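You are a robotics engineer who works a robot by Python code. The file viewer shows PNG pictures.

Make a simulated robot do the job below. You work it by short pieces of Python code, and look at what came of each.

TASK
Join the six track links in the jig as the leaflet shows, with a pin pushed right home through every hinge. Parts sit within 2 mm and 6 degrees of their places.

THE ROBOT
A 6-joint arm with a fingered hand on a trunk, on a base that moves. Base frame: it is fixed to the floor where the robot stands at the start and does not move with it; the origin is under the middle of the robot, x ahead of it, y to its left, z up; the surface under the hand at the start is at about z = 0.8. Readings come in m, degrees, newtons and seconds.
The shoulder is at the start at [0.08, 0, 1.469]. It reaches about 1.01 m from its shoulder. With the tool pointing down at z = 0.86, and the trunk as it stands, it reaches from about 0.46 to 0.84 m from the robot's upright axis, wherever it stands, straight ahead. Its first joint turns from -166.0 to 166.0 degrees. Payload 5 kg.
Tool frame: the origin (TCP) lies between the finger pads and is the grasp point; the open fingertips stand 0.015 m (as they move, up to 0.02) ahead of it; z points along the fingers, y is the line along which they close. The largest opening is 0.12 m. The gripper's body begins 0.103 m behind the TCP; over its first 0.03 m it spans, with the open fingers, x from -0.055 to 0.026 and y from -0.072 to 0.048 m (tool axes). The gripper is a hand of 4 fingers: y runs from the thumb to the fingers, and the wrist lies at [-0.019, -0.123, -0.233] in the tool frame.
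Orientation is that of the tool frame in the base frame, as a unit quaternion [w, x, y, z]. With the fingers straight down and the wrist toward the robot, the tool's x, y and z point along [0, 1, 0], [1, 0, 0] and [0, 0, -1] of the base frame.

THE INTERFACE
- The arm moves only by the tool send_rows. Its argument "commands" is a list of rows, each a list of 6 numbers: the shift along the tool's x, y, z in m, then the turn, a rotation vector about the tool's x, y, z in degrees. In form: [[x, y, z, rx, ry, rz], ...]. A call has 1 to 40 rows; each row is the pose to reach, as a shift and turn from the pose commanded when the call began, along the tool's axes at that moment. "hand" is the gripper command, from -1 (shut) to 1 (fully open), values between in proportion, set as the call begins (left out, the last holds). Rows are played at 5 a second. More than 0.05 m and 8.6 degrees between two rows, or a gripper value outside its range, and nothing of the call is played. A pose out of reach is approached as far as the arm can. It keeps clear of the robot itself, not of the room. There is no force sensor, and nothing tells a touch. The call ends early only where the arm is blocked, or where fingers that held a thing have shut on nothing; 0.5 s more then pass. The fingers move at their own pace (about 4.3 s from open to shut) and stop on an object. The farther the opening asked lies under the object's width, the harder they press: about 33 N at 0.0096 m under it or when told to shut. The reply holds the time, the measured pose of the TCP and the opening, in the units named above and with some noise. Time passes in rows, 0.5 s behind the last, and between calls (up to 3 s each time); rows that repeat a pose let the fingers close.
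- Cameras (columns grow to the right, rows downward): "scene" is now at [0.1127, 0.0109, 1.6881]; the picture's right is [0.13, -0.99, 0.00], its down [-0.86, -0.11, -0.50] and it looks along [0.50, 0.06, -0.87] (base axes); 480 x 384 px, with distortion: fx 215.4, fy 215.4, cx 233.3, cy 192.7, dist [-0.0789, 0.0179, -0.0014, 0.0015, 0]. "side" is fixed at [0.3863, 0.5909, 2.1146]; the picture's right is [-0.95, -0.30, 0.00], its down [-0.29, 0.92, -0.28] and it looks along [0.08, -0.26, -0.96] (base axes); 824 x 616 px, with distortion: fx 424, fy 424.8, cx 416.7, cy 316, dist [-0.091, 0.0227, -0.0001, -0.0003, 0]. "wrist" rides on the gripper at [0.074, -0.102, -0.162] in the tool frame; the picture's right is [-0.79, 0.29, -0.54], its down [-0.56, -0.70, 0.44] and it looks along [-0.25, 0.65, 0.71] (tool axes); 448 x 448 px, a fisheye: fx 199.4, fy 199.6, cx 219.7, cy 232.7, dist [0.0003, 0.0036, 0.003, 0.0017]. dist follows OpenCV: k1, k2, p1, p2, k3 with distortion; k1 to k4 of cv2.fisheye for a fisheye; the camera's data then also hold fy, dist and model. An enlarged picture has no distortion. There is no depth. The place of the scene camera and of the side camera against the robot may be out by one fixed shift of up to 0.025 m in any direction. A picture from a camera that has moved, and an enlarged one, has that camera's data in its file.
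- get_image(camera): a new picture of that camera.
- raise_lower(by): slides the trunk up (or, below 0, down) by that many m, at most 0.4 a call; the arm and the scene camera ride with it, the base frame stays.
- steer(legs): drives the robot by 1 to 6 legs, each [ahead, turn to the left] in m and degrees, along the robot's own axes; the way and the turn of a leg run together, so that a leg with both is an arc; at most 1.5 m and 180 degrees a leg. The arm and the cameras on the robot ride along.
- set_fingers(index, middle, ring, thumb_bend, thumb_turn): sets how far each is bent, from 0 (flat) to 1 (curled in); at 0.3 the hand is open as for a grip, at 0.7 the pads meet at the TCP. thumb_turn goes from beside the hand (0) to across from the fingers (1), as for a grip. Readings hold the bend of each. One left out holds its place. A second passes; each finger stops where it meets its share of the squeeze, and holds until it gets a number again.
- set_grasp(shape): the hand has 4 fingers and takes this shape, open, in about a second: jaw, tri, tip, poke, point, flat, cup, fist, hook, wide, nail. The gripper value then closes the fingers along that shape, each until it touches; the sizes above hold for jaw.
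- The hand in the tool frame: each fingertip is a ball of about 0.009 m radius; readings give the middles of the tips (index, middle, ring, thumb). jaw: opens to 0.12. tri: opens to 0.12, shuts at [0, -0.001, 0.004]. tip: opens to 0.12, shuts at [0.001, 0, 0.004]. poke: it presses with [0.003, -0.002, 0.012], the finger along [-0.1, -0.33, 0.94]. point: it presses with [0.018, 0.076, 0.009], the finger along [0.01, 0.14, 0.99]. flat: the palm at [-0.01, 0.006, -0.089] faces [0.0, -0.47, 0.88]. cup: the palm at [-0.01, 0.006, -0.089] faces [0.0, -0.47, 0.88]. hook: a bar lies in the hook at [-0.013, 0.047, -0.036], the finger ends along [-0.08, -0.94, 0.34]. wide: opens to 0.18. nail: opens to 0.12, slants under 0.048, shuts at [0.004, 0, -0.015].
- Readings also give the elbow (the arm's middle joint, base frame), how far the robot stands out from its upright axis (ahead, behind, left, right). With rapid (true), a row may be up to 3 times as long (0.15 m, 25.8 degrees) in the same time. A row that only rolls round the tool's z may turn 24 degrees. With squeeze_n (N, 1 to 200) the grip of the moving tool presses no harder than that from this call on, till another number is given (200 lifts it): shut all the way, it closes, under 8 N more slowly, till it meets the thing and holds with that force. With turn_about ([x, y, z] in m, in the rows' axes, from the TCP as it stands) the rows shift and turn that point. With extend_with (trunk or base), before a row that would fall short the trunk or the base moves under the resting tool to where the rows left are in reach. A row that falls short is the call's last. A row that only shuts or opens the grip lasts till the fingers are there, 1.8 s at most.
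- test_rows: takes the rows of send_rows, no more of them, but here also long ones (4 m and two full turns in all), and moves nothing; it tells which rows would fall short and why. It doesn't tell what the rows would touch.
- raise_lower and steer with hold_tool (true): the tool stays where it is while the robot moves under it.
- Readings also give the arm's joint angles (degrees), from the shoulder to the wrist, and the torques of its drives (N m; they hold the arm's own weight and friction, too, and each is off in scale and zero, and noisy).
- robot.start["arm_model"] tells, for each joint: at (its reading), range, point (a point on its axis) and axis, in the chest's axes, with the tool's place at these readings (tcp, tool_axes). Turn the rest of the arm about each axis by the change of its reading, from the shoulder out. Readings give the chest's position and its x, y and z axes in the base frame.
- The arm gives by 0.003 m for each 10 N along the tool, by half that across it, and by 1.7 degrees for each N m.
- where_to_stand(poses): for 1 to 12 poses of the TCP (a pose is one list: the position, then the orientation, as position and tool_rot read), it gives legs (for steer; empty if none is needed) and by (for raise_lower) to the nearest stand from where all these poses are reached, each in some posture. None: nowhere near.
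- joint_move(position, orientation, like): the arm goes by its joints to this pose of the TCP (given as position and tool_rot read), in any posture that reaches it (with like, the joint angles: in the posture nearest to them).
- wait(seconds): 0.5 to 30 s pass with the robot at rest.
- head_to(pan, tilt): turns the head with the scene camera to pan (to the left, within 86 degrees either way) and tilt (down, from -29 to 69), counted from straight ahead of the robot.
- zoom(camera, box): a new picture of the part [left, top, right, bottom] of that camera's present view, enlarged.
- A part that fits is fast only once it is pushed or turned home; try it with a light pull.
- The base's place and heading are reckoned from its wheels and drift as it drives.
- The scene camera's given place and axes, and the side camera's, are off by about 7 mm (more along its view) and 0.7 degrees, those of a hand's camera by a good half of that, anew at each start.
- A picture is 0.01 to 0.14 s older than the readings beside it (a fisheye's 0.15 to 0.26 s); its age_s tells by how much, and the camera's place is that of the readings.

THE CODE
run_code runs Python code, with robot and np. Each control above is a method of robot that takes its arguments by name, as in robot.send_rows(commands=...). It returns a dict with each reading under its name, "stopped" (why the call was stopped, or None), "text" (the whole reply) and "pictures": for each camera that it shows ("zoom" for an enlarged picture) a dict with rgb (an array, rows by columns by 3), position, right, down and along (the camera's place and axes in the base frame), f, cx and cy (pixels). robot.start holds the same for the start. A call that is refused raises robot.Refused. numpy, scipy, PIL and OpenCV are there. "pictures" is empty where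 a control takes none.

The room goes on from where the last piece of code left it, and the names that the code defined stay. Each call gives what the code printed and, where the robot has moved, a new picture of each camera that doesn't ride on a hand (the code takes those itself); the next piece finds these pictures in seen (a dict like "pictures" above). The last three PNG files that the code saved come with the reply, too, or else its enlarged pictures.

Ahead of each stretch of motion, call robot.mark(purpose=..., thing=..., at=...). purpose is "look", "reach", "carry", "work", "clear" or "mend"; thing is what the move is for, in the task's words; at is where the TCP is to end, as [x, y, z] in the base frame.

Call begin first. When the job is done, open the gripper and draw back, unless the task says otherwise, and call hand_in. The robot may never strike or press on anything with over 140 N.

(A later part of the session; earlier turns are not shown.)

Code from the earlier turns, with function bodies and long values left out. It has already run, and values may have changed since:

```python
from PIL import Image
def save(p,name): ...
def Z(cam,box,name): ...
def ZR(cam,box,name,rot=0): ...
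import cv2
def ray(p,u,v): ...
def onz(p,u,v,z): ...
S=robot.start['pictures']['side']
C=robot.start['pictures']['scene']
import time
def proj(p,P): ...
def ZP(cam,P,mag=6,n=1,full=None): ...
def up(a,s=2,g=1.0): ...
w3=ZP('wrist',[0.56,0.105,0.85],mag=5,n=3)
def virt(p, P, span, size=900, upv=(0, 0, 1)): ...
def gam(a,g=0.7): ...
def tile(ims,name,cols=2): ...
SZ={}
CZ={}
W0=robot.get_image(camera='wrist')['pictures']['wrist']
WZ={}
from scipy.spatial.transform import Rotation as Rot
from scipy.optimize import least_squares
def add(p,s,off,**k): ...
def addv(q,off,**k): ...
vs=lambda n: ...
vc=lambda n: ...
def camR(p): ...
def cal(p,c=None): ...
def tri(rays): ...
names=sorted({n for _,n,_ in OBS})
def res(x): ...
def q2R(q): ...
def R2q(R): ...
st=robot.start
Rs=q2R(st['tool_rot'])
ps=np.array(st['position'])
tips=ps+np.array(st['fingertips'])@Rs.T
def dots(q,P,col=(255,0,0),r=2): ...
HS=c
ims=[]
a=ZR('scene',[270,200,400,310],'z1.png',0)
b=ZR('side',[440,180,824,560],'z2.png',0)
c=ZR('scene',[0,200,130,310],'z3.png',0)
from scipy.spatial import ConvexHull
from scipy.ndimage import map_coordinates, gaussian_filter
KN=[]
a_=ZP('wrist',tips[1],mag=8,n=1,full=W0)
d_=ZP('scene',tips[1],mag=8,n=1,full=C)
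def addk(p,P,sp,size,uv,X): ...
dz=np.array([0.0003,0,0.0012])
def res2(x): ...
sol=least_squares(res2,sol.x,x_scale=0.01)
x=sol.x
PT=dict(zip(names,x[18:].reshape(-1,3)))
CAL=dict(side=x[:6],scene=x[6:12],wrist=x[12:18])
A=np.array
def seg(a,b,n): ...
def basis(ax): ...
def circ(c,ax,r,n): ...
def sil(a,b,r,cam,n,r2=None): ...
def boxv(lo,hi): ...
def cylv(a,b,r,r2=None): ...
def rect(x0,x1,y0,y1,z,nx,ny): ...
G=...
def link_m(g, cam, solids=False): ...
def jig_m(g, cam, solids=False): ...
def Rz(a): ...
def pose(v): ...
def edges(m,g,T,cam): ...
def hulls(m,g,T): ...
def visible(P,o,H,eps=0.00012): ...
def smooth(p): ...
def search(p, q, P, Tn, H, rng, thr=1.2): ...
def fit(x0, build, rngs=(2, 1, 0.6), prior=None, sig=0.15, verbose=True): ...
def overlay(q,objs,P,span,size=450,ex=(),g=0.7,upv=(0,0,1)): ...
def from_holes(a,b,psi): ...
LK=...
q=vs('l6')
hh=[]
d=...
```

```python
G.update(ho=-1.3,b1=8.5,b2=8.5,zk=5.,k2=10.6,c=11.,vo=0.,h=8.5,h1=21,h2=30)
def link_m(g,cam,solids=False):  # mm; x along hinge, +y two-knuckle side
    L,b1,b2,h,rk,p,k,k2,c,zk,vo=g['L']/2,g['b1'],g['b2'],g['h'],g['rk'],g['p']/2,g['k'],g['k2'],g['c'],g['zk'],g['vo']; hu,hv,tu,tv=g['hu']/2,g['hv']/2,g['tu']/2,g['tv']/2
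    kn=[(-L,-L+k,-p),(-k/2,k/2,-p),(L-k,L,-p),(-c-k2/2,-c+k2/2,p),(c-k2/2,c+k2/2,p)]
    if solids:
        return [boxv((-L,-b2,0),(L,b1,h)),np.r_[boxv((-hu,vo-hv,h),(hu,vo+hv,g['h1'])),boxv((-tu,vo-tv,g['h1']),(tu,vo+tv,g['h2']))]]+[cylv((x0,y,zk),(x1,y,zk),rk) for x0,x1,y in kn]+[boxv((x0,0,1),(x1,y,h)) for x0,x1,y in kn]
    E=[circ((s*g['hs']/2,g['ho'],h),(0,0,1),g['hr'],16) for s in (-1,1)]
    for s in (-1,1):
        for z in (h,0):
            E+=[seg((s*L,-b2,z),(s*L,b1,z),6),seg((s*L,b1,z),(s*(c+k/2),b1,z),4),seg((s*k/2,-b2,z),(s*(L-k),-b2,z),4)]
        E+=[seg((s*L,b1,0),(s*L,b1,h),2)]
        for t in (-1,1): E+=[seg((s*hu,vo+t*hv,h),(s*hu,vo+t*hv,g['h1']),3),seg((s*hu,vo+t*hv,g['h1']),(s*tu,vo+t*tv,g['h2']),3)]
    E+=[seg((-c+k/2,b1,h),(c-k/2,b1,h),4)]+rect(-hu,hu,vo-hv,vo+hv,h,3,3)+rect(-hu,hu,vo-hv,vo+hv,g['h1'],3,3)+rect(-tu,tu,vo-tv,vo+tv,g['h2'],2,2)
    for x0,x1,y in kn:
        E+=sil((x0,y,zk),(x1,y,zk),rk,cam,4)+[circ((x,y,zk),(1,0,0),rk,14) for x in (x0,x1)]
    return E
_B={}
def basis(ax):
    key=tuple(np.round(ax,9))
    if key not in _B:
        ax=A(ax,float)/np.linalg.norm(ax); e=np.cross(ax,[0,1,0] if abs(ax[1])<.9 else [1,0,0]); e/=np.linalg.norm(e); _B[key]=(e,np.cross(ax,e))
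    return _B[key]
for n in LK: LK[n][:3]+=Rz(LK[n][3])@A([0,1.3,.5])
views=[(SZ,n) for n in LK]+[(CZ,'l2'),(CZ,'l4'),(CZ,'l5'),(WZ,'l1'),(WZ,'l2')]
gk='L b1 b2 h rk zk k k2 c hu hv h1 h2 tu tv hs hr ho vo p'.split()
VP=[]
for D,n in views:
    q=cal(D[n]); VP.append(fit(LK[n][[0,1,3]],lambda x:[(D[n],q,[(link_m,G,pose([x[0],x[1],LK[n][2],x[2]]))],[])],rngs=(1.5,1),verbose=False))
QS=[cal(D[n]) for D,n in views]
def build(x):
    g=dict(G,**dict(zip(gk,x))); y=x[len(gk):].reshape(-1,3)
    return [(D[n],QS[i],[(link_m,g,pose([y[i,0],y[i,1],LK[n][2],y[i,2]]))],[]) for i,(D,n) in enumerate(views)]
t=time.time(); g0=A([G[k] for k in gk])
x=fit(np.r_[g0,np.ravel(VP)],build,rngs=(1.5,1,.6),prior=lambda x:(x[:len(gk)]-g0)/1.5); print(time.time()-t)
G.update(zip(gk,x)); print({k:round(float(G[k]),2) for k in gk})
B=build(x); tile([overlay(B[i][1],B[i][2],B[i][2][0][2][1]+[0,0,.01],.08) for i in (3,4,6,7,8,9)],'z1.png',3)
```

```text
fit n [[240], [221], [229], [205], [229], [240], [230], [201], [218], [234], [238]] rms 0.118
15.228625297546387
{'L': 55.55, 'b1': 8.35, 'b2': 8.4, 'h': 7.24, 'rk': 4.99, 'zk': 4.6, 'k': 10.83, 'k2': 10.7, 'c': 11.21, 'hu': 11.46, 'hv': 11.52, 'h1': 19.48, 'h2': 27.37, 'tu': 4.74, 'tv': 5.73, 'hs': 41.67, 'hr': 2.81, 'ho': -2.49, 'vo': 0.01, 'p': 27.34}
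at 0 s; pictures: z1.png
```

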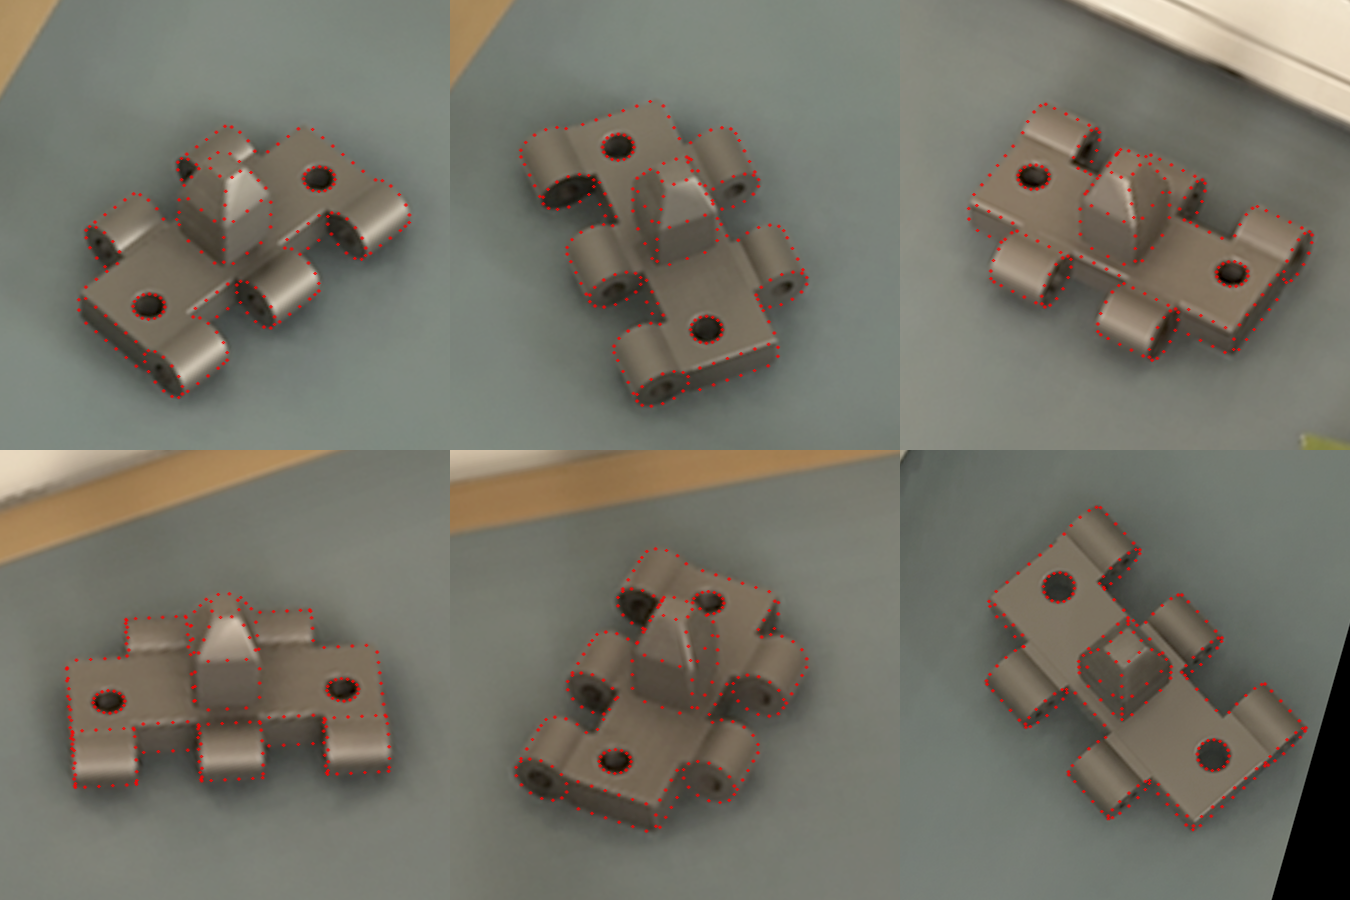

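```python
for k in ('h','h1','h2','zk'): G[k]+=0.38
G['vo']=0
pg=A([PT[f'{s}{i}'] for s in 'fb' for i in range(1,7)]); c=pg.mean(0)*1000; d=PT['b1']+PT['f1']-PT['b6']-PT['f6']
TZ=PT['l1F'][2]*1000-G['h']
JG=A([c[0],c[1],TZ,np.degrees(np.arctan2(d[1],d[0]))-90]); print(JG)
loc=lambda P:(P*1000-JG[:3])@Rz(JG[3])
for n in 'pBL pBR pFL pFR wBL wBR wFL wFLi wFR wFRi b1 f1 h1 h2 h3 h4 h5'.split(): print(n,loc(PT[n]).round(1),end=';')
G.update(jx0=-27.8,jx1=28.2,jx2=36.2,jx3=53.5,jy1=89,jy2=97.5,jy3=124,jp=6,jw=41,jf=32)
for i,(D,n) in enumerate(views[:6]): y=x[len(gk):].reshape(-1,3)[i]; LK[n]=A([y[0],y[1],TZ,y[2]])
jv=[SZ['jig'],WZ['jigR'],CZ['jig'],w3]
m=np.zeros((384,480),np.uint8); cv2.fillPoly(m,[(A([[0,530],[260,436],[530,392],[535,360],[560,330],[520,100],[480,0],[768,0],[768,614],[0,614]])/1.6).astype(np.int32)],1); CZ['jig']['mask']=m
tile([overlay(cal(p),[(jig_m,G,pose(JG))],pose(JG)[1]+[0,0,.02],.28,(800,400),upv=(1,.15,0)) for p in jv],'z1.png',2)
```

```text
[454.5373 264.1209 805.4218   8.6915]
pBL [ 53.3 125.6   8.1];pBR [  53.9 -121.4    6.3];pFL [-27.6 125.4   7.1];pFR [ -27.3 -120.9    8.5];wBL [36.4 99.9 42.2];wBR [ 36.5 -95.2  40. ];wFL [-27.8  99.1  40.4];wFLi [-27.6  90.4  39.9];wFR [-27.3 -95.   41.8];wFRi [-27.6 -86.8  41.1];b1 [20.6 69.1 36.3];f1 [-20.7  69.2  36.4];h1 [   6.3 -206.    69.9];h2 [  36.2 -205.1   69.7];h3 [  68.8 -206.7   69.1];h4 [ 102.  -206.1   68.6];h5 [ 133.5 -206.    68.4];
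at 0 s; pictures: z1.png
```

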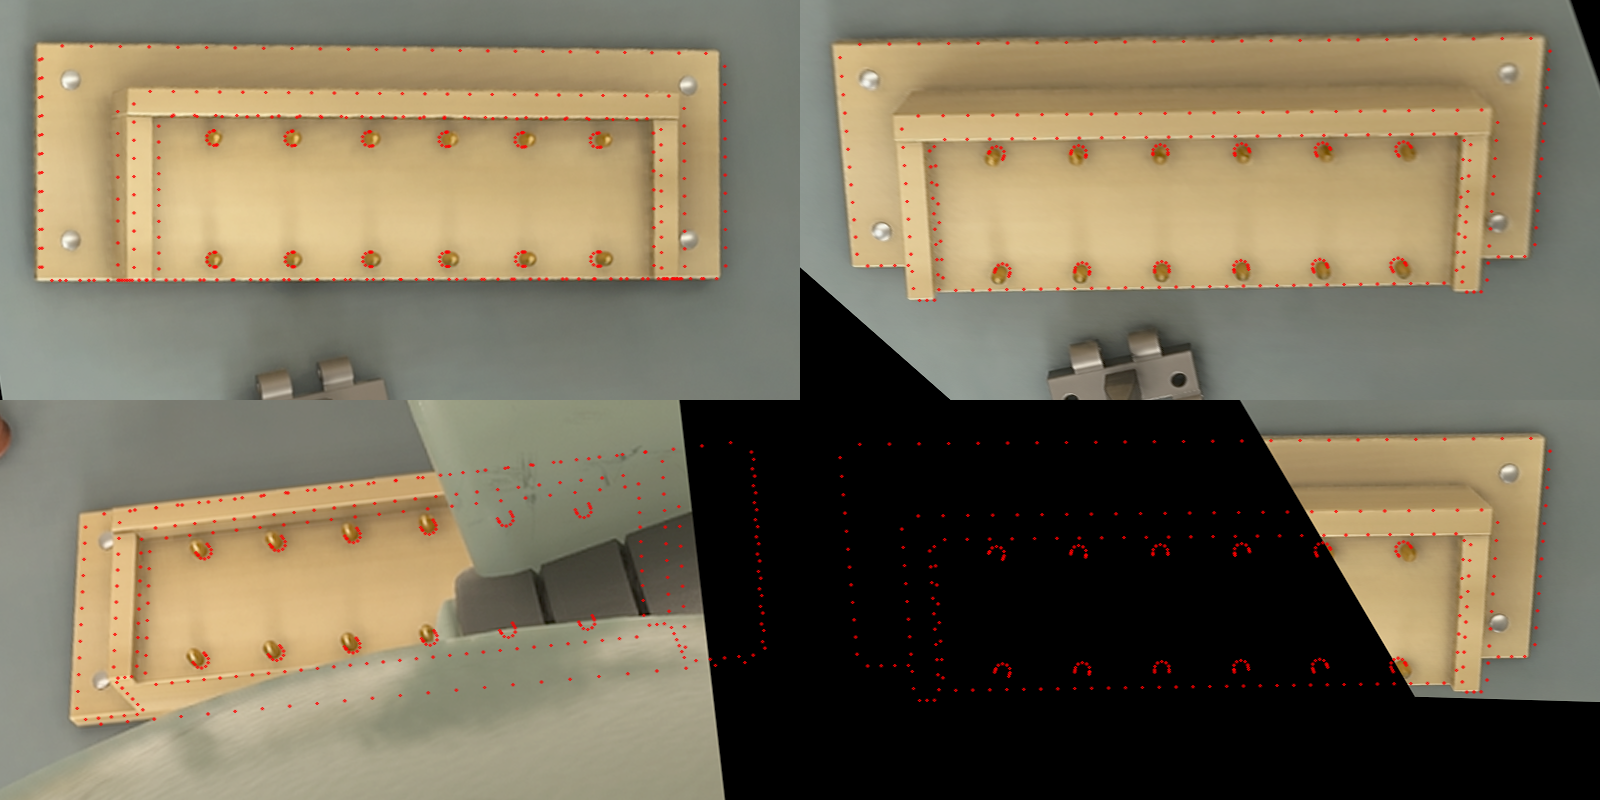

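```python
G.update(jw2=42.,pp=27.65,Rc=4.1,ch=1.,rx=79.,ry=12.,rz=40.,rh=2.8,rp=32.,rx2=95.,ry2=15.,rz2=6.)
def jig_m(g,cam,solids=False):   # origin: middle of the links' bed, on the table
    x0,x1,x2,x3,y1,y2,y3,f,w,p,w2=[g[k] for k in 'jx0 jx1 jx2 jx3 jy1 jy2 jy3 jf jw jp jw2'.split()]
    pg=[(s*g['hs']/2,(2.5-i)*g['pp']+g['ho']) for s in (-1,1) for i in range(6)]
    if solids: return [boxv((x0,-y3,0),(x3,y3,p)),boxv((x0,-y2,0),(x2,y2,f)),boxv((x1,-y2,0),(x2,y2,w2)),boxv((x0,y1,0),(x2,y2,w)),boxv((x0,-y2,0),(x2,-y1,w))]+[np.r_[cylv((x,y,f),(x,y,f+g['ph']),g['pr']),[[x,y,f+g['ph2']]]] for x,y in pg]
    E=[seg((x3,-y3,p),(x3,y3,p),24),seg((x0,-y3,0),(x0,y3,0),12),seg((x0,-y1,f),(x0,y1,f),30),seg((x1,-y1,f),(x1,y1,f),10),seg((x1,-y1,w2),(x1,y1,w2),24),seg((x2,-y2,w2),(x2,y2,w2),24)]
    for s in (-1,1):
        E+=[seg((x0,s*y3,p),(x3,s*y3,p),12),seg((x0,s*y3,0),(x3,s*y3,0),6),seg((x0,s*y2,p),(x0,s*y3,p),5),seg((x0,s*y2,w),(x1,s*y2,w),10),seg((x0,s*y1,w),(x1,s*y1,w),10),seg((x0,s*y1,f),(x1,s*y1,f),8),seg((x0,s*y2,p),(x0,s*y2,w),6),seg((x0,s*y1,w),(x0,s*y2,w),3),seg((x0,s*y2,p),(x2,s*y2,p),8)]
    for x,y in pg: E+=[circ((x,y,f),(0,0,1),g['pr'],10)]+sil((x,y,f),(x,y,f+g['ph']),g['pr'],cam,2)
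    return E
def pin_m(g,cam,solids=False):  # origin: top of the head; the shank runs along -z
    R,H,r,S,ch,Rc=[g[k] for k in 'R H r S ch Rc'.split()]; tl,tr=g.get('tl',3.),g.get('tr',1.)
    if solids: return [np.r_[cylv((0,0,-ch),(0,0,-H),R),circ((0,0,0),(0,0,1),Rc,20)[0]],np.r_[cylv((0,0,-H),(0,0,-H-S+tl),r),circ((0,0,-H-S),(0,0,1),tr,20)[0]]]
    return [circ((0,0,0),(0,0,1),Rc,16),circ((0,0,-ch),(0,0,1),R,16),circ((0,0,-H),(0,0,1),R,20),circ((0,0,-H-S),(0,0,1),tr,8)]+sil((0,0,-ch),(0,0,-H),R,cam,6)+sil((0,0,-H),(0,0,-H-S+tl),r,cam,30)+sil((0,0,-H-S+tl),(0,0,-H-S),r,cam,3,tr)
def rack_m(g,cam,solids=False):
    x,y,z,x2,y2,z2=[g[k] for k in 'rx ry rz rx2 ry2 rz2'.split()]
    if solids: return [boxv((-x,-y,-20),(x,y,z)),boxv((-x2,-y2,0),(x2,y2,z2))]
    return rect(-x,x,-y,y,z,24,8)+rect(-x2,x2,-y2,y2,z2,24,8)+[circ(((i-2)*g['rp'],0,z),(0,0,1),g['rh'],10) for i in range(5)]+[seg((s*x,t*y,z2),(s*x,t*y,z),5) for s in (-1,1) for t in (-1,1)]
JG[:3]+=Rz(JG[3])@A([0,2.2,0]); G.update(jy3=123.4,jy1=88.8,jy2=97.3,jp=7,jw=40.5)
RK=np.r_[JG[:3]+Rz(JG[3])@A([69.5,-208.3,0]),JG[3]]
PN={i:np.r_[PT[f'h{i}']*1000,0,0,0] for i in range(1,6)}
ro=lambda g,RK,PN:[(rack_m,g,pose(RK))]+[(pin_m,g,pose(v)) for v in PN.values()]
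tile([overlay(cal(p),ro(G,RK,PN),pose(RK)[1]+[0,0,.03],.22,(1100,400),upv=(.15,-1,0)) for p in (SZ['rack'],CZ['rack'],w3)],'z1.png',1)
```

```text
at 0 s; pictures: z1.png
```

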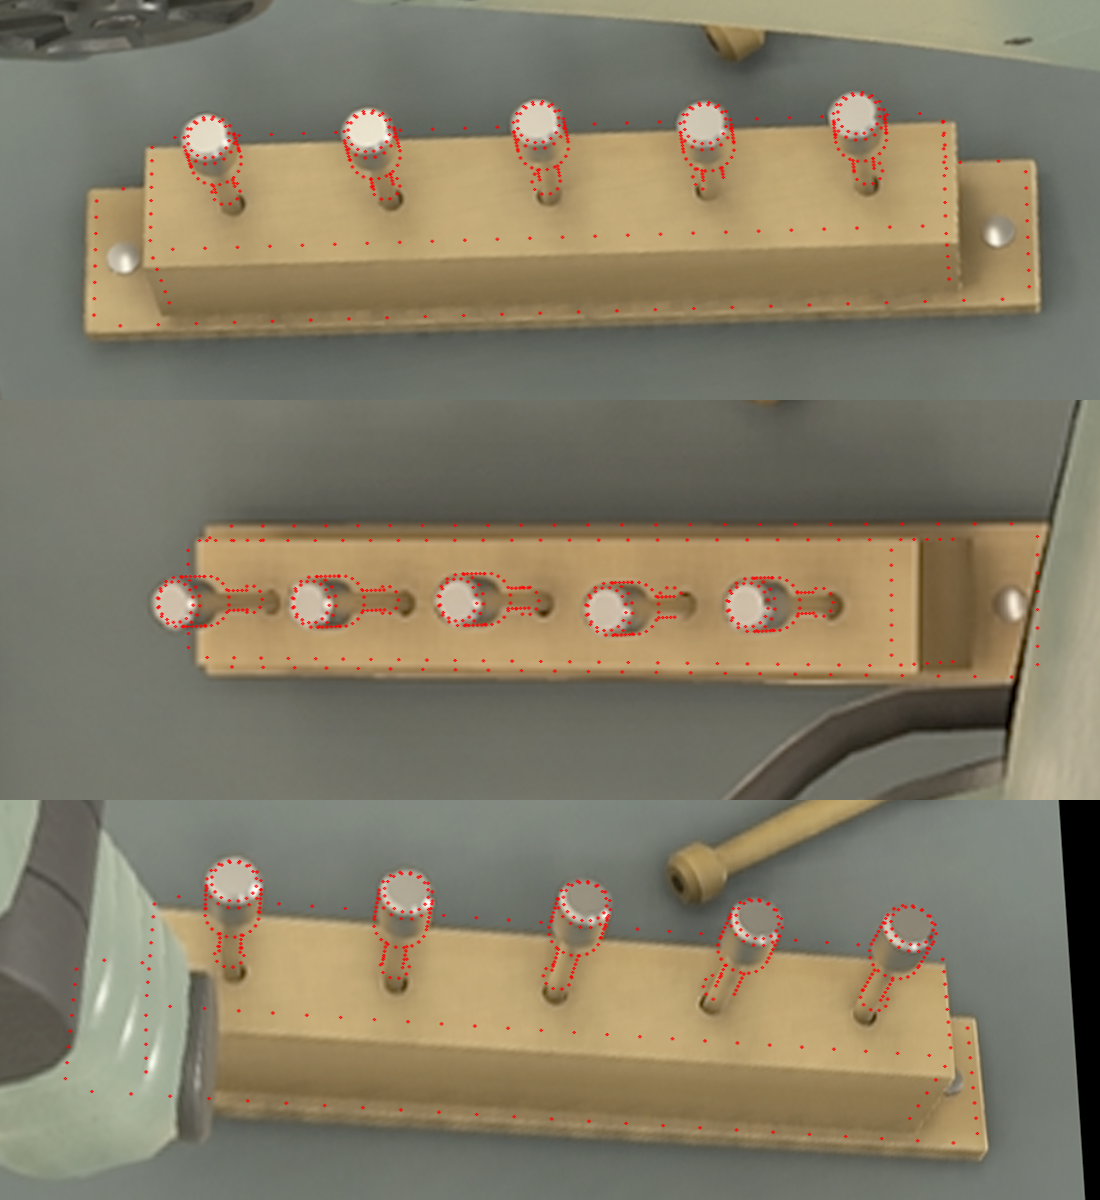

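```python
G.update(rz=32,rx=80.5,ry=12.8,rx2=96,ry2=15.5,H=11.5,S=57); RK[:3]+=Rz(JG[3])@A([-.3,.2,0])
m=np.zeros((448,448),np.uint8); cv2.fillPoly(m,[(A([[525,0],[525,165],[615,175],[700,110],[896,30],[896,0]])/2).astype(np.int32)],1); w3['mask']=m
gk2='jx0 jx1 jx2 jx3 jy1 jy2 jy3 jf jw jp jw2 pp pr ph R H r Rc ch rx ry rz rx2 ry2 rz2 rp rh'.split()
CAL0={k:v.copy() for k,v in CAL.items()}
def unpack(x):
    n=len(gk2); g=dict(G,**dict(zip(gk2,x))); x=x[n:]
    cs={k:CAL0[k]+x[6*i:6*i+6]/1000 for i,k in enumerate(('side','scene','wrist'))}; x=x[18:]
    jg=A([x[0],x[1],TZ,x[2]]); rk=A([x[3],x[4],TZ,x[5]]); x=x[6:]
    lk={k:A([x[3*i],x[3*i+1],TZ,x[3*i+2]]) for i,k in enumerate(LK)}; x=x[18:]
    pn={i+1:A([*x[5*i:5*i+3],0,*x[5*i+3:5*i+5]]) for i in range(5)}
    return g,cs,jg,rk,lk,pn
_EC={}
def edges(m,g,T,cam):
    R,t=T; c=R.T@(A(cam['position'])-t)*1000; key=(m,tuple(g.values()),tuple(np.round(c/np.linalg.norm(c)*60)),round(np.log(np.linalg.norm(c))*5))
    if key not in _EC:
        if len(_EC)>5000: _EC.clear()
        E=m(g,c); _EC[key]=(np.concatenate([e[0] for e in E]),np.concatenate([e[1] for e in E]))
    P,Tn=_EC[key]; return P@R.T/1000+t,Tn@R.T
def build(x):
    g,cs,jg,rk,lk,pn=unpack(x); out=[]
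    c=lambda p:cal(p,cs[p['cam']])
    for p in jv: out.append((p,c(p),[(jig_m,g,pose(jg))],[]))
    for p in (SZ['rack'],CZ['rack'],w3): out.append((p,c(p),ro(g,rk,pn),[]))
    for D,n in views: out.append((D[n],c(D[n]),[(link_m,G,pose(lk[n]))],[]))
    out.append((WZ['jigR'],c(WZ['jigR']),[(link_m,G,pose(lk['l3']))],[]))
    return out
x0=np.r_[[G[k] for k in gk2],np.zeros(18),JG[[0,1,3]],RK[[0,1,3]],np.ravel([v[[0,1,3]] for v in LK.values()]),np.ravel([v[[0,1,2,4,5]] for v in PN.values()])]
t=time.time(); x=fit(x0,build,rngs=(2,1.3,.8,.6),prior=lambda x:(x-x0)/3); print(time.time()-t)
B=build(x); G,CAL,JG,RK,LK,PN=unpack(x)
print({k:round(float(G[k]),2) for k in gk2}); print(CAL,JG,RK,LK,PN)
tile([overlay(B[i][1],B[i][2],pose(RK)[1]+[0,0,.03],.22,(800,300),upv=(.15,-1,0)) for i in (4,5,6)]+[overlay(B[i][1],B[i][2],pose(JG)[1]+[0,0,.02],.26,(800,300),upv=(1,.15,0)) for i in (0,1,2)],'z1.png',2)
```

```text
fit n [[349], [306], [174], [80], [155, 61, 65, 67, 71, 69], [160, 69, 71, 78, 75, 80], [114, 75, 76, 76, 75, 76], [241], [224], [233], [204], [230], [239], [229], [203], [220], [234], [238], [219]] rms 0.125
16.830283164978027
{'jx0': -27.87, 'jx1': 28.33, 'jx2': 37.38, 'jx3': 54.58, 'jy1': 89.18, 'jy2': 97.77, 'jy3': 123.93, 'jf': 33.68, 'jw': 40.15, 'jp': 7.47, 'jw2': 42.52, 'pp': 27.79, 'pr': 2.43, 'ph': 5.01, 'R': 4.74, 'H': 8.9, 'r': 1.78, 'Rc': 4.69, 'ch': -0.01, 'rx': 81.45, 'ry': 12.96, 'rz': 33.79, 'rx2': 97.27, 'ry2': 15.86, 'rz2': 5.25, 'rp': 31.75, 'rh': 2.4}
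{'side': array([ 0.0001,  0.0051, -0.0046,  0.014 , -0.0221,  0.0116]), 'scene': array([-0.0014,  0.0077, -0.0166,  0.023 ,  0.0047, -0.0111]), 'wrist': array([ 0.0007, -0.0054, -0.0035,  0.0001, -0.0031,  0.0064])} [453.7055 266.3374 805.4218   8.7094] [553.9741  70.7748 805.4218   8.7404] {'l1': array([659.7776, 196.962 , 805.4218, -11.7261]), 'l2': array([642.1317, 420.0922, 805.4218,  96.9898]), 'l3': array([374.2297, 280.8868, 805.4218, -70.0544]), 'l4': array([ 933.5643, -271.4249,  805.4218, -103.0593]), 'l5': array([905.1055, -89.3233, 805.4218, 151.1804]), 'l6': array([530.8123, 928.8648, 805.4218,  18.9776])} {1: array([492.4113,  61.0338, 874.6619,   0.    ,  -0.2244,   0.6443]), 2: array([521.45  ,  66.5001, 874.8223,   0.    ,  -2.1034,  -1.3392]), 3: array([553.8619,  69.738 , 874.5483,   0.    ,   0.4306,  -0.6317]), 4: array([586.6899,  75.3919, 874.4106,   0.    ,  -0.4676,   0.9513]), 5: array([617.8567,  80.4293, 874.5178,   0.    ,  -0.6874,   0.4961])}
at 0 s; pictures: z1.png
```

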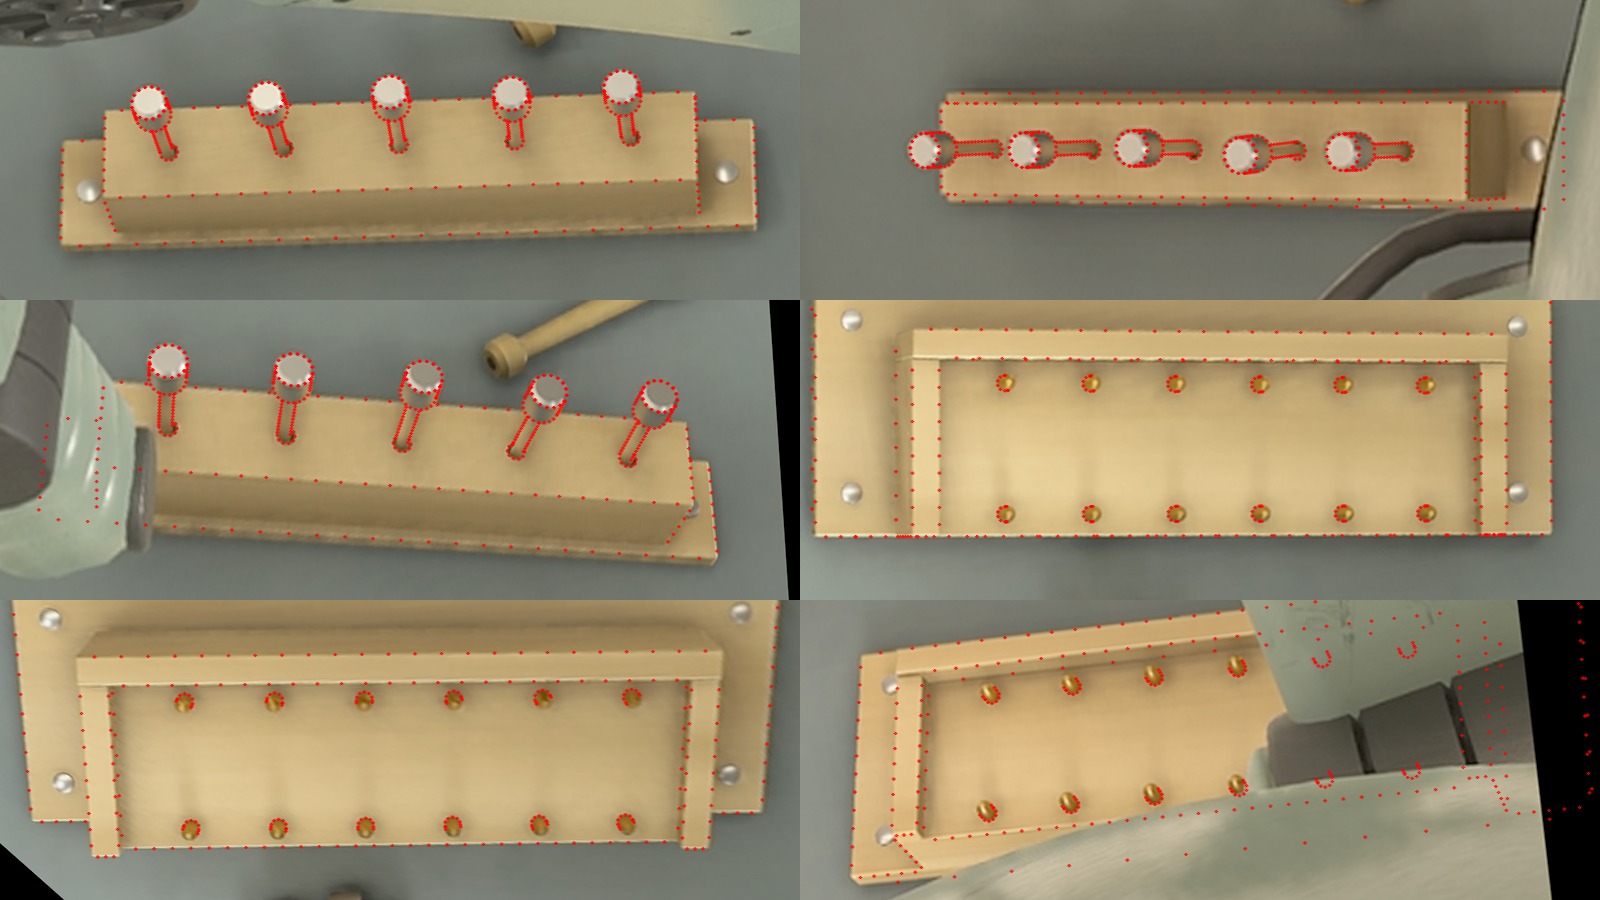

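```python
G.update(ch=1.,Rc=3.8,H=9.9,S=55.5)
for v in PN.values(): v[2]+=1.0
AM=robot.start['arm_model']; AX=A(AM['axis']); AP=A(AM['point']); Q0=A(AM['at']); RG=A(AM['range']); JI=[0,1,3,4,5,6]
def fk(q,base=(0,0,0),cz=1.4697):
    R=np.eye(3); t=np.zeros(3); pts=[]
    for i in JI:
        pts.append(R@AP[i]+t); Ri=Rot.from_rotvec(AX[i]/np.linalg.norm(AX[i])*np.radians(q[i]-Q0[i])).as_matrix(); t=t+R@(AP[i]-Ri@AP[i]); R=R@Ri
    Rb=Rz(base[2]); tb=A([base[0],base[1],cz])
    return Rb@R@A(AM['tool_axes']).T,Rb@(R@A(AM['tcp'])+t)+tb,A(pts)@Rb.T+tb
def ik(R,p,q0,base=(0,0,0),cz=1.4697):
    def full(x): q=np.zeros(7); q[JI]=x; return q
    def f(x):
        Rf,pf,_=fk(full(x),base,cz); return np.r_[(pf-p)*1000,Rot.from_matrix(Rf@R.T).as_rotvec(degrees=True)*5]
    s=least_squares(f,np.clip(A(q0)[JI],RG[JI,0]+.01,RG[JI,1]-.01),bounds=(RG[JI,0],RG[JI,1])); return full(s.x),np.linalg.norm(s.fun)
RD=A([[0,1,0],[1,0,0],[0,0,-1.]])
def Rax(ax,a): return Rot.from_euler(ax,a,degrees=True).as_matrix()
def Rdown(psi,tilt=0): return Rz(psi)@RD@Rax('y',-tilt)   # tilt>0: the tool's +x side dips
def Rins(a,phi): return Rz(JG[3])@Rax('x',phi)@Rax('y',-90)@Rdown(-90,a)
def JP(x,y,z): return (JG[:3]+Rz(JG[3])@A([x,y,z]))/1000
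def slot_y(i): return (3.5-i)*G['pp']
def show(n,R,p,q0=Q0,**k):
    q,e=ik(R,p,q0,**k); pts=fk(q,**k)[2]; print(n,q.round(0),'err',round(e,1),'elbow',pts[2].round(2),'wrist',pts[4].round(2),'cam',(R@A([.074,-.102,-.162])).round(3)); return q
for n in ('l3','l1','l2'): show(n,Rdown(LK[n][3]),LK[n][:3]/1000+[0,0,.022])
for i in (1,6): show(f'slot{i}',Rdown(JG[3]),JP(0,slot_y(i),56))
print(Rdown(0,45).T@[0,0,-1],Rins(45,0).T@Rz(JG[3])@[1,0,0])
for a in (35,45,55):
    for yaw in (45,90): show(f'pick a{a} {yaw}',Rdown(JG[3]+yaw,a),PN[1][:3]/1000)
    for phi in (-35,0,35):
        for x_,i in ((-95,1),(-33,5)): show(f'ins a{a} phi{phi} h{i}',Rins(a,phi),JP(x_,slot_y(i+.5),39))
# leaflet, wall
Sc=cal(S); print([ (Rz(-JG[3])@onz(Sc,*uv,.805)).round(3) for uv in ((338,102),(308,212),(330,382),(352,285),(306,534),(490,123),(466,290))])
Cc=cal(C); print([ (Rz(-JG[3])@tri([ray(Sc,*a),ray(Cc,*b)])).round(3) for a,b in (((251,358),(139,110)),((292,215),(230,109)),((217,549),(42,115)))])
print({k:(Rz(-JG[3])@v[:3]).round(0) for k,v in LK.items()},Rz(-JG[3])@JG[:3])
```

```text
l3 [ -59.   11.    0.   83.  -31. -115.  121.] err 2.5 elbow [0.14 0.1  1.08] wrist [0.31 0.39 1.06] cam [0.035 0.121 0.162]
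l1 [-24.  17.   0.  74. -24. -62.  42.] err 0.0 elbow [0.22 0.06 1.09] wrist [0.54 0.2  1.06] cam [-0.085  0.093  0.162]
l2 [-27.  53.   0.  12.  42. -55. -91.] err 25.7 elbow [0.39 0.16 1.25] wrist [0.65 0.29 1.07] cam [-0.061 -0.11   0.162]
slot1 [-51.   1.   0. 101. -25. -74.  43.] err 0.0 elbow [0.11 0.03 1.06] wrist [0.32 0.3  1.09] cam [-0.112  0.058  0.162]
slot6 [-31. -10.   0. 112. -14. -68.  24.] err 0.0 elbow [ 0.05 -0.02  1.06] wrist [0.35 0.16 1.09] cam [-0.112  0.058  0.162]
[0.7071 0.     0.7071] [ 0.7071 -0.      0.7071]
pick a35 45 [ -7. -19.   0. 116.   9. -49. -61.] err 0.0 elbow [-0.01 -0.01  1.07] wrist [0.32 0.03 1.08] cam [-0.184  0.009  0.09 ]
pick a35 90 [  14.   -8.    0.  107.   47.  -85. -123.] err 0.0 elbow [0.06 0.   1.06] wrist [ 0.39 -0.08  1.08] cam [-0.136 -0.124  0.09 ]
ins a35 phi-35 h1 [ -84.   21.    0.   34.  -67. -115.  172.] err 9.3 elbow [0.1  0.18 1.1 ] wrist [0.13 0.44 0.88] cam [-0.115  0.156  0.067]
ins a35 phi-35 h5 [ -70.    7.    0.   54.  -78. -107.  163.] err 0.0 elbow [0.11 0.08 1.07] wrist [0.2  0.34 0.87] cam [-0.115  0.156  0.067]
ins a35 phi0 h1 [ -81.    3.    0.   79.  -57. -107.  172.] err 26.8 elbow [0.09 0.06 1.07] wrist [0.14 0.39 0.99] cam [-0.105  0.087  0.154]
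ins a35 phi0 h5 [-66.  -6.   0.  85. -61. -94. 171.] err 0.0 elbow [ 0.08 -0.    1.06] wrist [0.21 0.3  0.96] cam [-0.105  0.087  0.154]
ins a35 phi35 h1 [-67. -10.   0. 106. -36. -85. 172.] err 68.8 elbow [ 0.07 -0.03  1.06] wrist [0.2  0.28 1.06] cam [-0.089 -0.018  0.184]
ins a35 phi35 h5 [-52. -17.   0. 106. -38. -70. 172.] err 17.2 elbow [ 0.03 -0.07  1.07] wrist [0.24 0.2  1.02] cam [-0.089 -0.018  0.184]
pick a45 45 [-13. -22.   0. 115.  -4. -37. -54.] err 0.0 elbow [-0.03 -0.03  1.08] wrist [0.3  0.05 1.05] cam [-0.195  0.017  0.062]
pick a45 90 [  16.  -12.    0.  107.   53.  -78. -134.] err 0.0 elbow [0.03 0.01 1.06] wrist [ 0.36 -0.08  1.05] cam [-0.15  -0.126  0.062]
ins a45 phi-35 h1 [ -82.   28.    0.   25.  -59. -115.  172.] err 5.4 elbow [0.11 0.22 1.13] wrist [0.15 0.47 0.89] cam [-0.089  0.168  0.078]
ins a45 phi-35 h5 [ -68.    9.    0.   57.  -73. -110.  154.] err 0.0 elbow [0.12 0.09 1.07] wrist [0.22 0.36 0.9 ] cam [-0.089  0.168  0.078]
ins a45 phi0 h1 [ -79.    5.    0.   79.  -51. -109.  170.] err 0.0 elbow [0.09 0.07 1.07] wrist [0.16 0.4  1.  ] cam [-0.077  0.091  0.167]
ins a45 phi0 h5 [-63.  -5.   0.  91. -55. -96. 159.] err 0.0 elbow [0.08 0.   1.06] wrist [0.23 0.3  1.  ] cam [-0.077  0.091  0.167]
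ins a45 phi35 h1 [-68. -10.   0. 106. -32. -86. 172.] err 27.9 elbow [ 0.07 -0.03  1.06] wrist [0.2  0.28 1.06] cam [-0.06  -0.021  0.195]
ins a45 phi35 h5 [-49. -17.   0. 108. -31. -72. 162.] err 0.0 elbow [ 0.03 -0.06  1.07] wrist [0.25 0.19 1.04] cam [-0.06  -0.021  0.195]
pick a55 45 [-19. -24.   0. 111. -26. -27. -38.] err 0.0 elbow [-0.04 -0.04  1.08] wrist [0.27 0.07 1.03] cam [-0.202  0.021  0.032]
pick a55 90 [  19.  -15.    0.  105.   61.  -72. -148.] err 0.0 elbow [0.01 0.02 1.07] wrist [ 0.33 -0.09  1.03] cam [-0.158 -0.127  0.032]
ins a55 phi-35 h1 [ -79.   33.    0.   19.  -53. -115.  169.] err 8.3 elbow [0.13 0.25 1.15] wrist [0.17 0.49 0.91] cam [-0.06   0.177  0.085]
ins a55 phi-35 h5 [ -66.   11.    0.   58.  -68. -113.  147.] err 0.0 elbow [0.13 0.11 1.08] wrist [0.25 0.39 0.92] cam [-0.06   0.177  0.085]
ins a55 phi0 h1 [ -76.    6.    0.   83.  -45. -111.  160.] err 0.0 elbow [0.1  0.08 1.07] wrist [0.18 0.41 1.02] cam [-0.047  0.096  0.175]
ins a55 phi0 h5 [ -59.   -3.    0.   93.  -48. -100.  148.] err 0.0 elbow [0.09 0.01 1.06] wrist [0.26 0.31 1.02] cam [-0.047  0.096  0.175]
ins a55 phi35 h1 [-66. -10.   0. 107. -27. -87. 168.] err 0.0 elbow [ 0.07 -0.03  1.06] wrist [0.2  0.28 1.06] cam [-0.029 -0.022  0.202]
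ins a55 phi35 h5 [-42. -15.   0. 111. -21. -77. 146.] err 0.0 elbow [ 0.03 -0.05  1.07] wrist [0.28 0.18 1.06] cam [-0.029 -0.022  0.202]
[array([ 0.944, -0.67 ,  0.805]), array([ 0.943, -0.184,  0.805]), array([0.742, 0.378, 0.805]), array([0.737, 0.057, 0.805]), array([0.723, 0.817, 0.805]), array([ 0.356, -0.664,  0.805]), array([0.366, 0.015, 0.805])]
[array([0.899, 0.376, 1.058]), array([ 0.89 , -0.032,  1.066]), array([0.869, 0.821, 1.068])]
{'l1': array([682.,  95., 805.]), 'l2': array([698., 318., 805.]), 'l3': array([412., 221., 805.]), 'l4': array([ 882., -410.,  805.]), 'l5': array([ 881., -225.,  805.]), 'l6': array([665., 838., 805.])} [488.8036 194.5645 805.4218]
at 0 s; pictures: none, as the robot has not moved
```

```python
from scipy.interpolate import CubicSpline
from scipy.spatial.transform import Slerp
CMD=[RD.copy(),A([0.6776,0.2255,1.0995])]; LAST=robot.start; LOG=[]
def path(wps,v=0.04,w=7.5,blend=0.3,ease=True,nmin=1):
    # wps: [(R,p)...]; rounded corners, eased ends
    Rs=[CMD[0]]+[a for a,b in wps]; Ps=A([CMD[1]]+[b for a,b in wps]); ro_=Rot.from_matrix(Rs)
    d=np.maximum(np.linalg.norm(np.diff(Ps,axis=0),axis=1)/v,np.degrees((ro_[1:]*ro_[:-1].inv()).magnitude())/w)+1e-6
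    s=np.r_[0,np.cumsum(d)]; sl=Slerp(s,ro_); T=s[-1]
    lin=lambda u:(sl(np.clip(u,0,T)),A([np.interp(u,s,Ps[:,k]) for k in range(3)]))
    def at(u):
        for i in range(1,len(s)-1):
            b=blend*min(d[i-1],d[i])
            if abs(u-s[i])<b:
                t=(u-s[i]+b)/2/b; r0,p0=lin(s[i]-b+b*t); r1,p1=lin(s[i]+b*t)
                return Slerp([0,1],Rot.concatenate([r0,r1]))(t).as_matrix(),p0+(p1-p0)*t
        r,p=lin(u); return r.as_matrix(),p
    n=nmin
    while True:
        sp=A([min(1,(min(i,n-1-i)+1)/2.6) if ease else 1 for i in range(n)])
        if sp.sum()>=T: break
        n+=1
    return [at(u) for u in np.cumsum(sp)/sp.sum()*T]
def rows(ps): return [[float(a) for a in np.r_[CMD[0].T@(p-CMD[1]),Rot.from_matrix(CMD[0].T@R).as_rotvec(degrees=True)]] for R,p in ps]
def gap(mm): return float(np.clip(mm/60-1,-1,1))
def report(r):
    global LAST; LAST=r; Rm=q2R(r['tool_rot']); LOG.append((CMD[0].copy(),CMD[1].copy(),{k:v for k,v in r.items() if k!='pictures'}))
    print('t',r['time_s'],'stop',r['stopped'],'pos',r['position'],'d',((A(r['position'])-CMD[1])*1000).round(1),Rot.from_matrix(Rm@CMD[0].T).as_rotvec(degrees=True).round(2),'gap',r['finger_gap'],'tips',r['fingertips'][0],r['fingertips'][3],'q',r['joint angles'],'cz',r['chest position'][2])
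def go(wps,hand=None,sq=None,hold=0,**k):
    ps=path(wps,**k); ps+=[ps[-1]]*hold; kw={}
    if hand is not None: kw['hand']=hand
    if sq is not None: kw['squeeze_n']=sq
    r=robot.send_rows(commands=rows(ps),**kw); CMD[:]=[ps[-1][0].copy(),ps[-1][1].copy()]; report(r)
    if r['stopped']: print(r['text']); raise RuntimeError('stopped')
    return r
def test(wps,**k):
    ps=path(wps,**k); print(len(ps),robot.test_rows(commands=rows(ps))['text'].split('\nfingertips')[0])
for t_ in (-10,-15,-20):
    for h in (.022,.075): show(f'l3 {t_}',Rdown(LK['l3'][3],t_),LK['l3'][:3]/1000+[0,0,h])
for a in (45,50,55):
    for i in (5,1): show(f'pick a{a} {i}',Rdown(JG[3]-38,a),PN[i][:3]/1000)
    for phi in (15,30): show(f'ins a{a} phi{phi}',Rins(a,phi),JP(-95,slot_y(1.5),39))
Rg=Rdown(LK['l3'][3],-15); pg=LK['l3'][:3]/1000
test([(Rg,pg+[0,0,.075])])
```

```text
l3 -10 [ -62.    6.    0.   88.  -35. -111.  128.] err 0.0 elbow [0.12 0.07 1.07] wrist [0.28 0.38 1.05] cam [0.007 0.111 0.172]
l3 -10 [ -62.    5.    0.   96.  -37. -115.  123.] err 13.6 elbow [0.12 0.07 1.07] wrist [0.28 0.37 1.1 ] cam [0.007 0.111 0.172]
l3 -15 [ -64.    4.    0.   89.  -37. -108.  132.] err 0.0 elbow [0.11 0.06 1.07] wrist [0.26 0.37 1.05] cam [-0.007  0.106  0.176]
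l3 -15 [ -64.    4.    0.   98.  -39. -115.  126.] err 1.8 elbow [0.11 0.06 1.07] wrist [0.26 0.37 1.1 ] cam [-0.007  0.106  0.176]
l3 -20 [ -66.    2.    0.   90.  -40. -106.  136.] err 0.0 elbow [0.1  0.05 1.06] wrist [0.24 0.36 1.04] cam [-0.022  0.101  0.178]
l3 -20 [ -66.    2.    0.   99.  -42. -113.  130.] err 0.0 elbow [0.1  0.05 1.06] wrist [0.24 0.36 1.09] cam [-0.022  0.101  0.178]
pick a45 5 [-28.  31.   0.  51. -54. -94.  44.] err 0.0 elbow [0.29 0.12 1.14] wrist [0.58 0.27 1.05] cam [-0.007  0.195  0.062]
pick a45 1 [ -34.   11.    0.   82.  -55. -105.   38.] err 0.0 elbow [0.18 0.06 1.08] wrist [0.46 0.25 1.05] cam [-0.007  0.195  0.062]
ins a45 phi15 [ -76.   -2.    0.   93.  -44. -101.  172.] err 9.1 elbow [0.09 0.03 1.06] wrist [0.17 0.36 1.03] cam [-0.07   0.045  0.188]
ins a45 phi30 [-70.  -8.   0. 103. -35. -91. 172.] err 24.2 elbow [ 0.07 -0.02  1.06] wrist [0.19 0.3  1.05] cam [-0.062 -0.005  0.196]
pick a50 5 [-29.  35.   0.  41. -57. -95.  46.] err 0.0 elbow [0.31 0.13 1.16] wrist [0.59 0.29 1.04] cam [-0.005  0.2    0.047]
pick a50 1 [ -35.   13.    0.   76.  -58. -106.   37.] err 0.0 elbow [0.19 0.07 1.08] wrist [0.47 0.27 1.04] cam [-0.005  0.2    0.047]
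ins a50 phi15 [ -75.   -1.    0.   94.  -41. -102.  169.] err 0.0 elbow [0.09 0.03 1.06] wrist [0.18 0.36 1.04] cam [-0.055  0.046  0.192]
ins a50 phi30 [-70.  -8.   0. 103. -33. -91. 172.] err 4.2 elbow [ 0.07 -0.02  1.06] wrist [0.19 0.3  1.05] cam [-0.047 -0.005  0.2  ]
pick a55 5 [-30.  41.   0.  26. -59. -93.  50.] err 0.0 elbow [0.34 0.15 1.19] wrist [0.6  0.3  1.03] cam [-0.003  0.203  0.032]
pick a55 1 [ -35.   15.    0.   71.  -60. -107.   37.] err 0.0 elbow [0.2  0.08 1.09] wrist [0.47 0.28 1.03] cam [-0.003  0.203  0.032]
ins a55 phi15 [ -72.   -1.    0.   95.  -38. -103.  164.] err 0.0 elbow [0.09 0.03 1.06] wrist [0.19 0.36 1.05] cam [-0.04   0.048  0.196]
ins a55 phi30 [-68.  -8.   0. 104. -30. -92. 167.] err 0.0 elbow [ 0.07 -0.02  1.06] wrist [0.2  0.3  1.06] cam [-0.032 -0.004  0.203]
12 every row is in reach
at 0 s; pictures: scene, side
```

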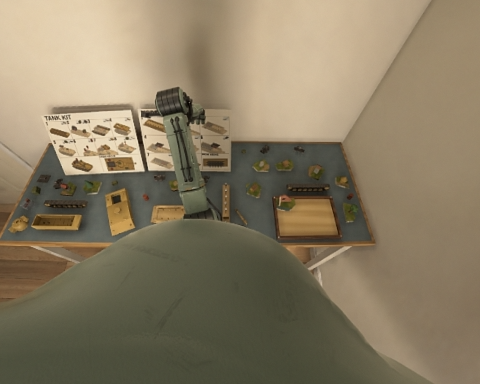

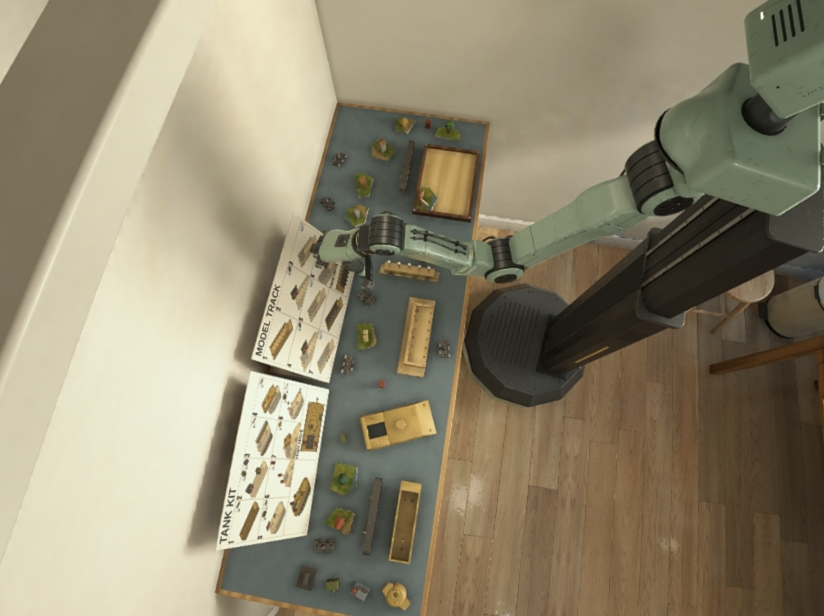

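```python
fl=lambda p:[round(float(a),4) for a in p]
robot.mark(purpose='reach',thing='first track link',at=fl(pg+[0,0,.022]))
r=robot.set_grasp(shape='tip'); report(r); print(r['fingertips'],r['bend'])
r=go([(Rg,pg+[0,0,.065])],hand=gap(32),v=0.033); print(r['text'])
W=robot.get_image(camera='wrist')['pictures']['wrist']; W['cam']='wrist'; Image.fromarray(up(W['rgb'],2,.8)).save('z1.png')
```

```text
t 0.9 stop None pos [0.6773, 0.2256, 1.0989] d [-0.3  0.1 -0.6] [-0.08  0.08  0.  ] gap 0.1158 tips [0.0018, 0.0634, 0.0045] [-0.0004, -0.0701, 0.0022] q [-23.4, 30.1, 0.0, 101.4, -14.0, -96.7, 17.5] cz 1.4697
[[0.0018, 0.0634, 0.0045], [-0.012, -0.0036, -0.0505], [-0.0327, -0.0083, -0.0624], [-0.0004, -0.0701, 0.0022]] [0.32, 0.9, 0.94, 0.3, 0.97]
t 4.1 stop None pos [0.3747, 0.28, 0.8708] d [ 0.5 -0.9  0.4] [-0.23 -0.33 -0.11] gap 0.0321 tips [0.0005, 0.025, 0.0055] [0.0002, -0.0269, 0.0034] q [-64.4, 4.2, 0.0, 96.3, -39.4, -114.2, 127.3] cz 1.4697
time_s: 4.1
position: [0.3747, 0.28, 0.8708]
tool_rot: [-0.02, 0.976, 0.171, 0.131]
finger_gap: 0.0321
shape: tip
bend: [0.59, 0.93, 0.95, 0.59, 1.0]
fingertips: [[0.0005, 0.025, 0.0055], [-0.0102, -0.0041, -0.0559], [-0.0332, -0.0083, -0.0651], [0.0002, -0.0269, 0.0034]]
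joint angles: [-64.4, 4.2, 0.0, 96.3, -39.4, -114.2, 127.3]
joint torques: [0.27, 12.26, -0.01, 8.18, -1.3, -0.28, -0.04]
elbow: [0.1121, 0.0624, 1.0665]
joints allow a turn about the tool's z of: [0.0, -90.0]
trunk travel left (down, up): [-0.748, 0.092]
robot x, y, heading: [-0.0017, 0.0002, -0.0]
stands out: [0.398, 0.296, 0.435, 0.338]
chest position: [-0.0004, 0.0003, 1.4697]
chest axes: [[1.0, 0.0, 0.0001], [0.0, 1.0, -0.0002], [-0.0001, 0.0002, 1.0]]
head pan, tilt: [7.4, 60.0]
at 4 s; pictures: scene, side, z1.png
```

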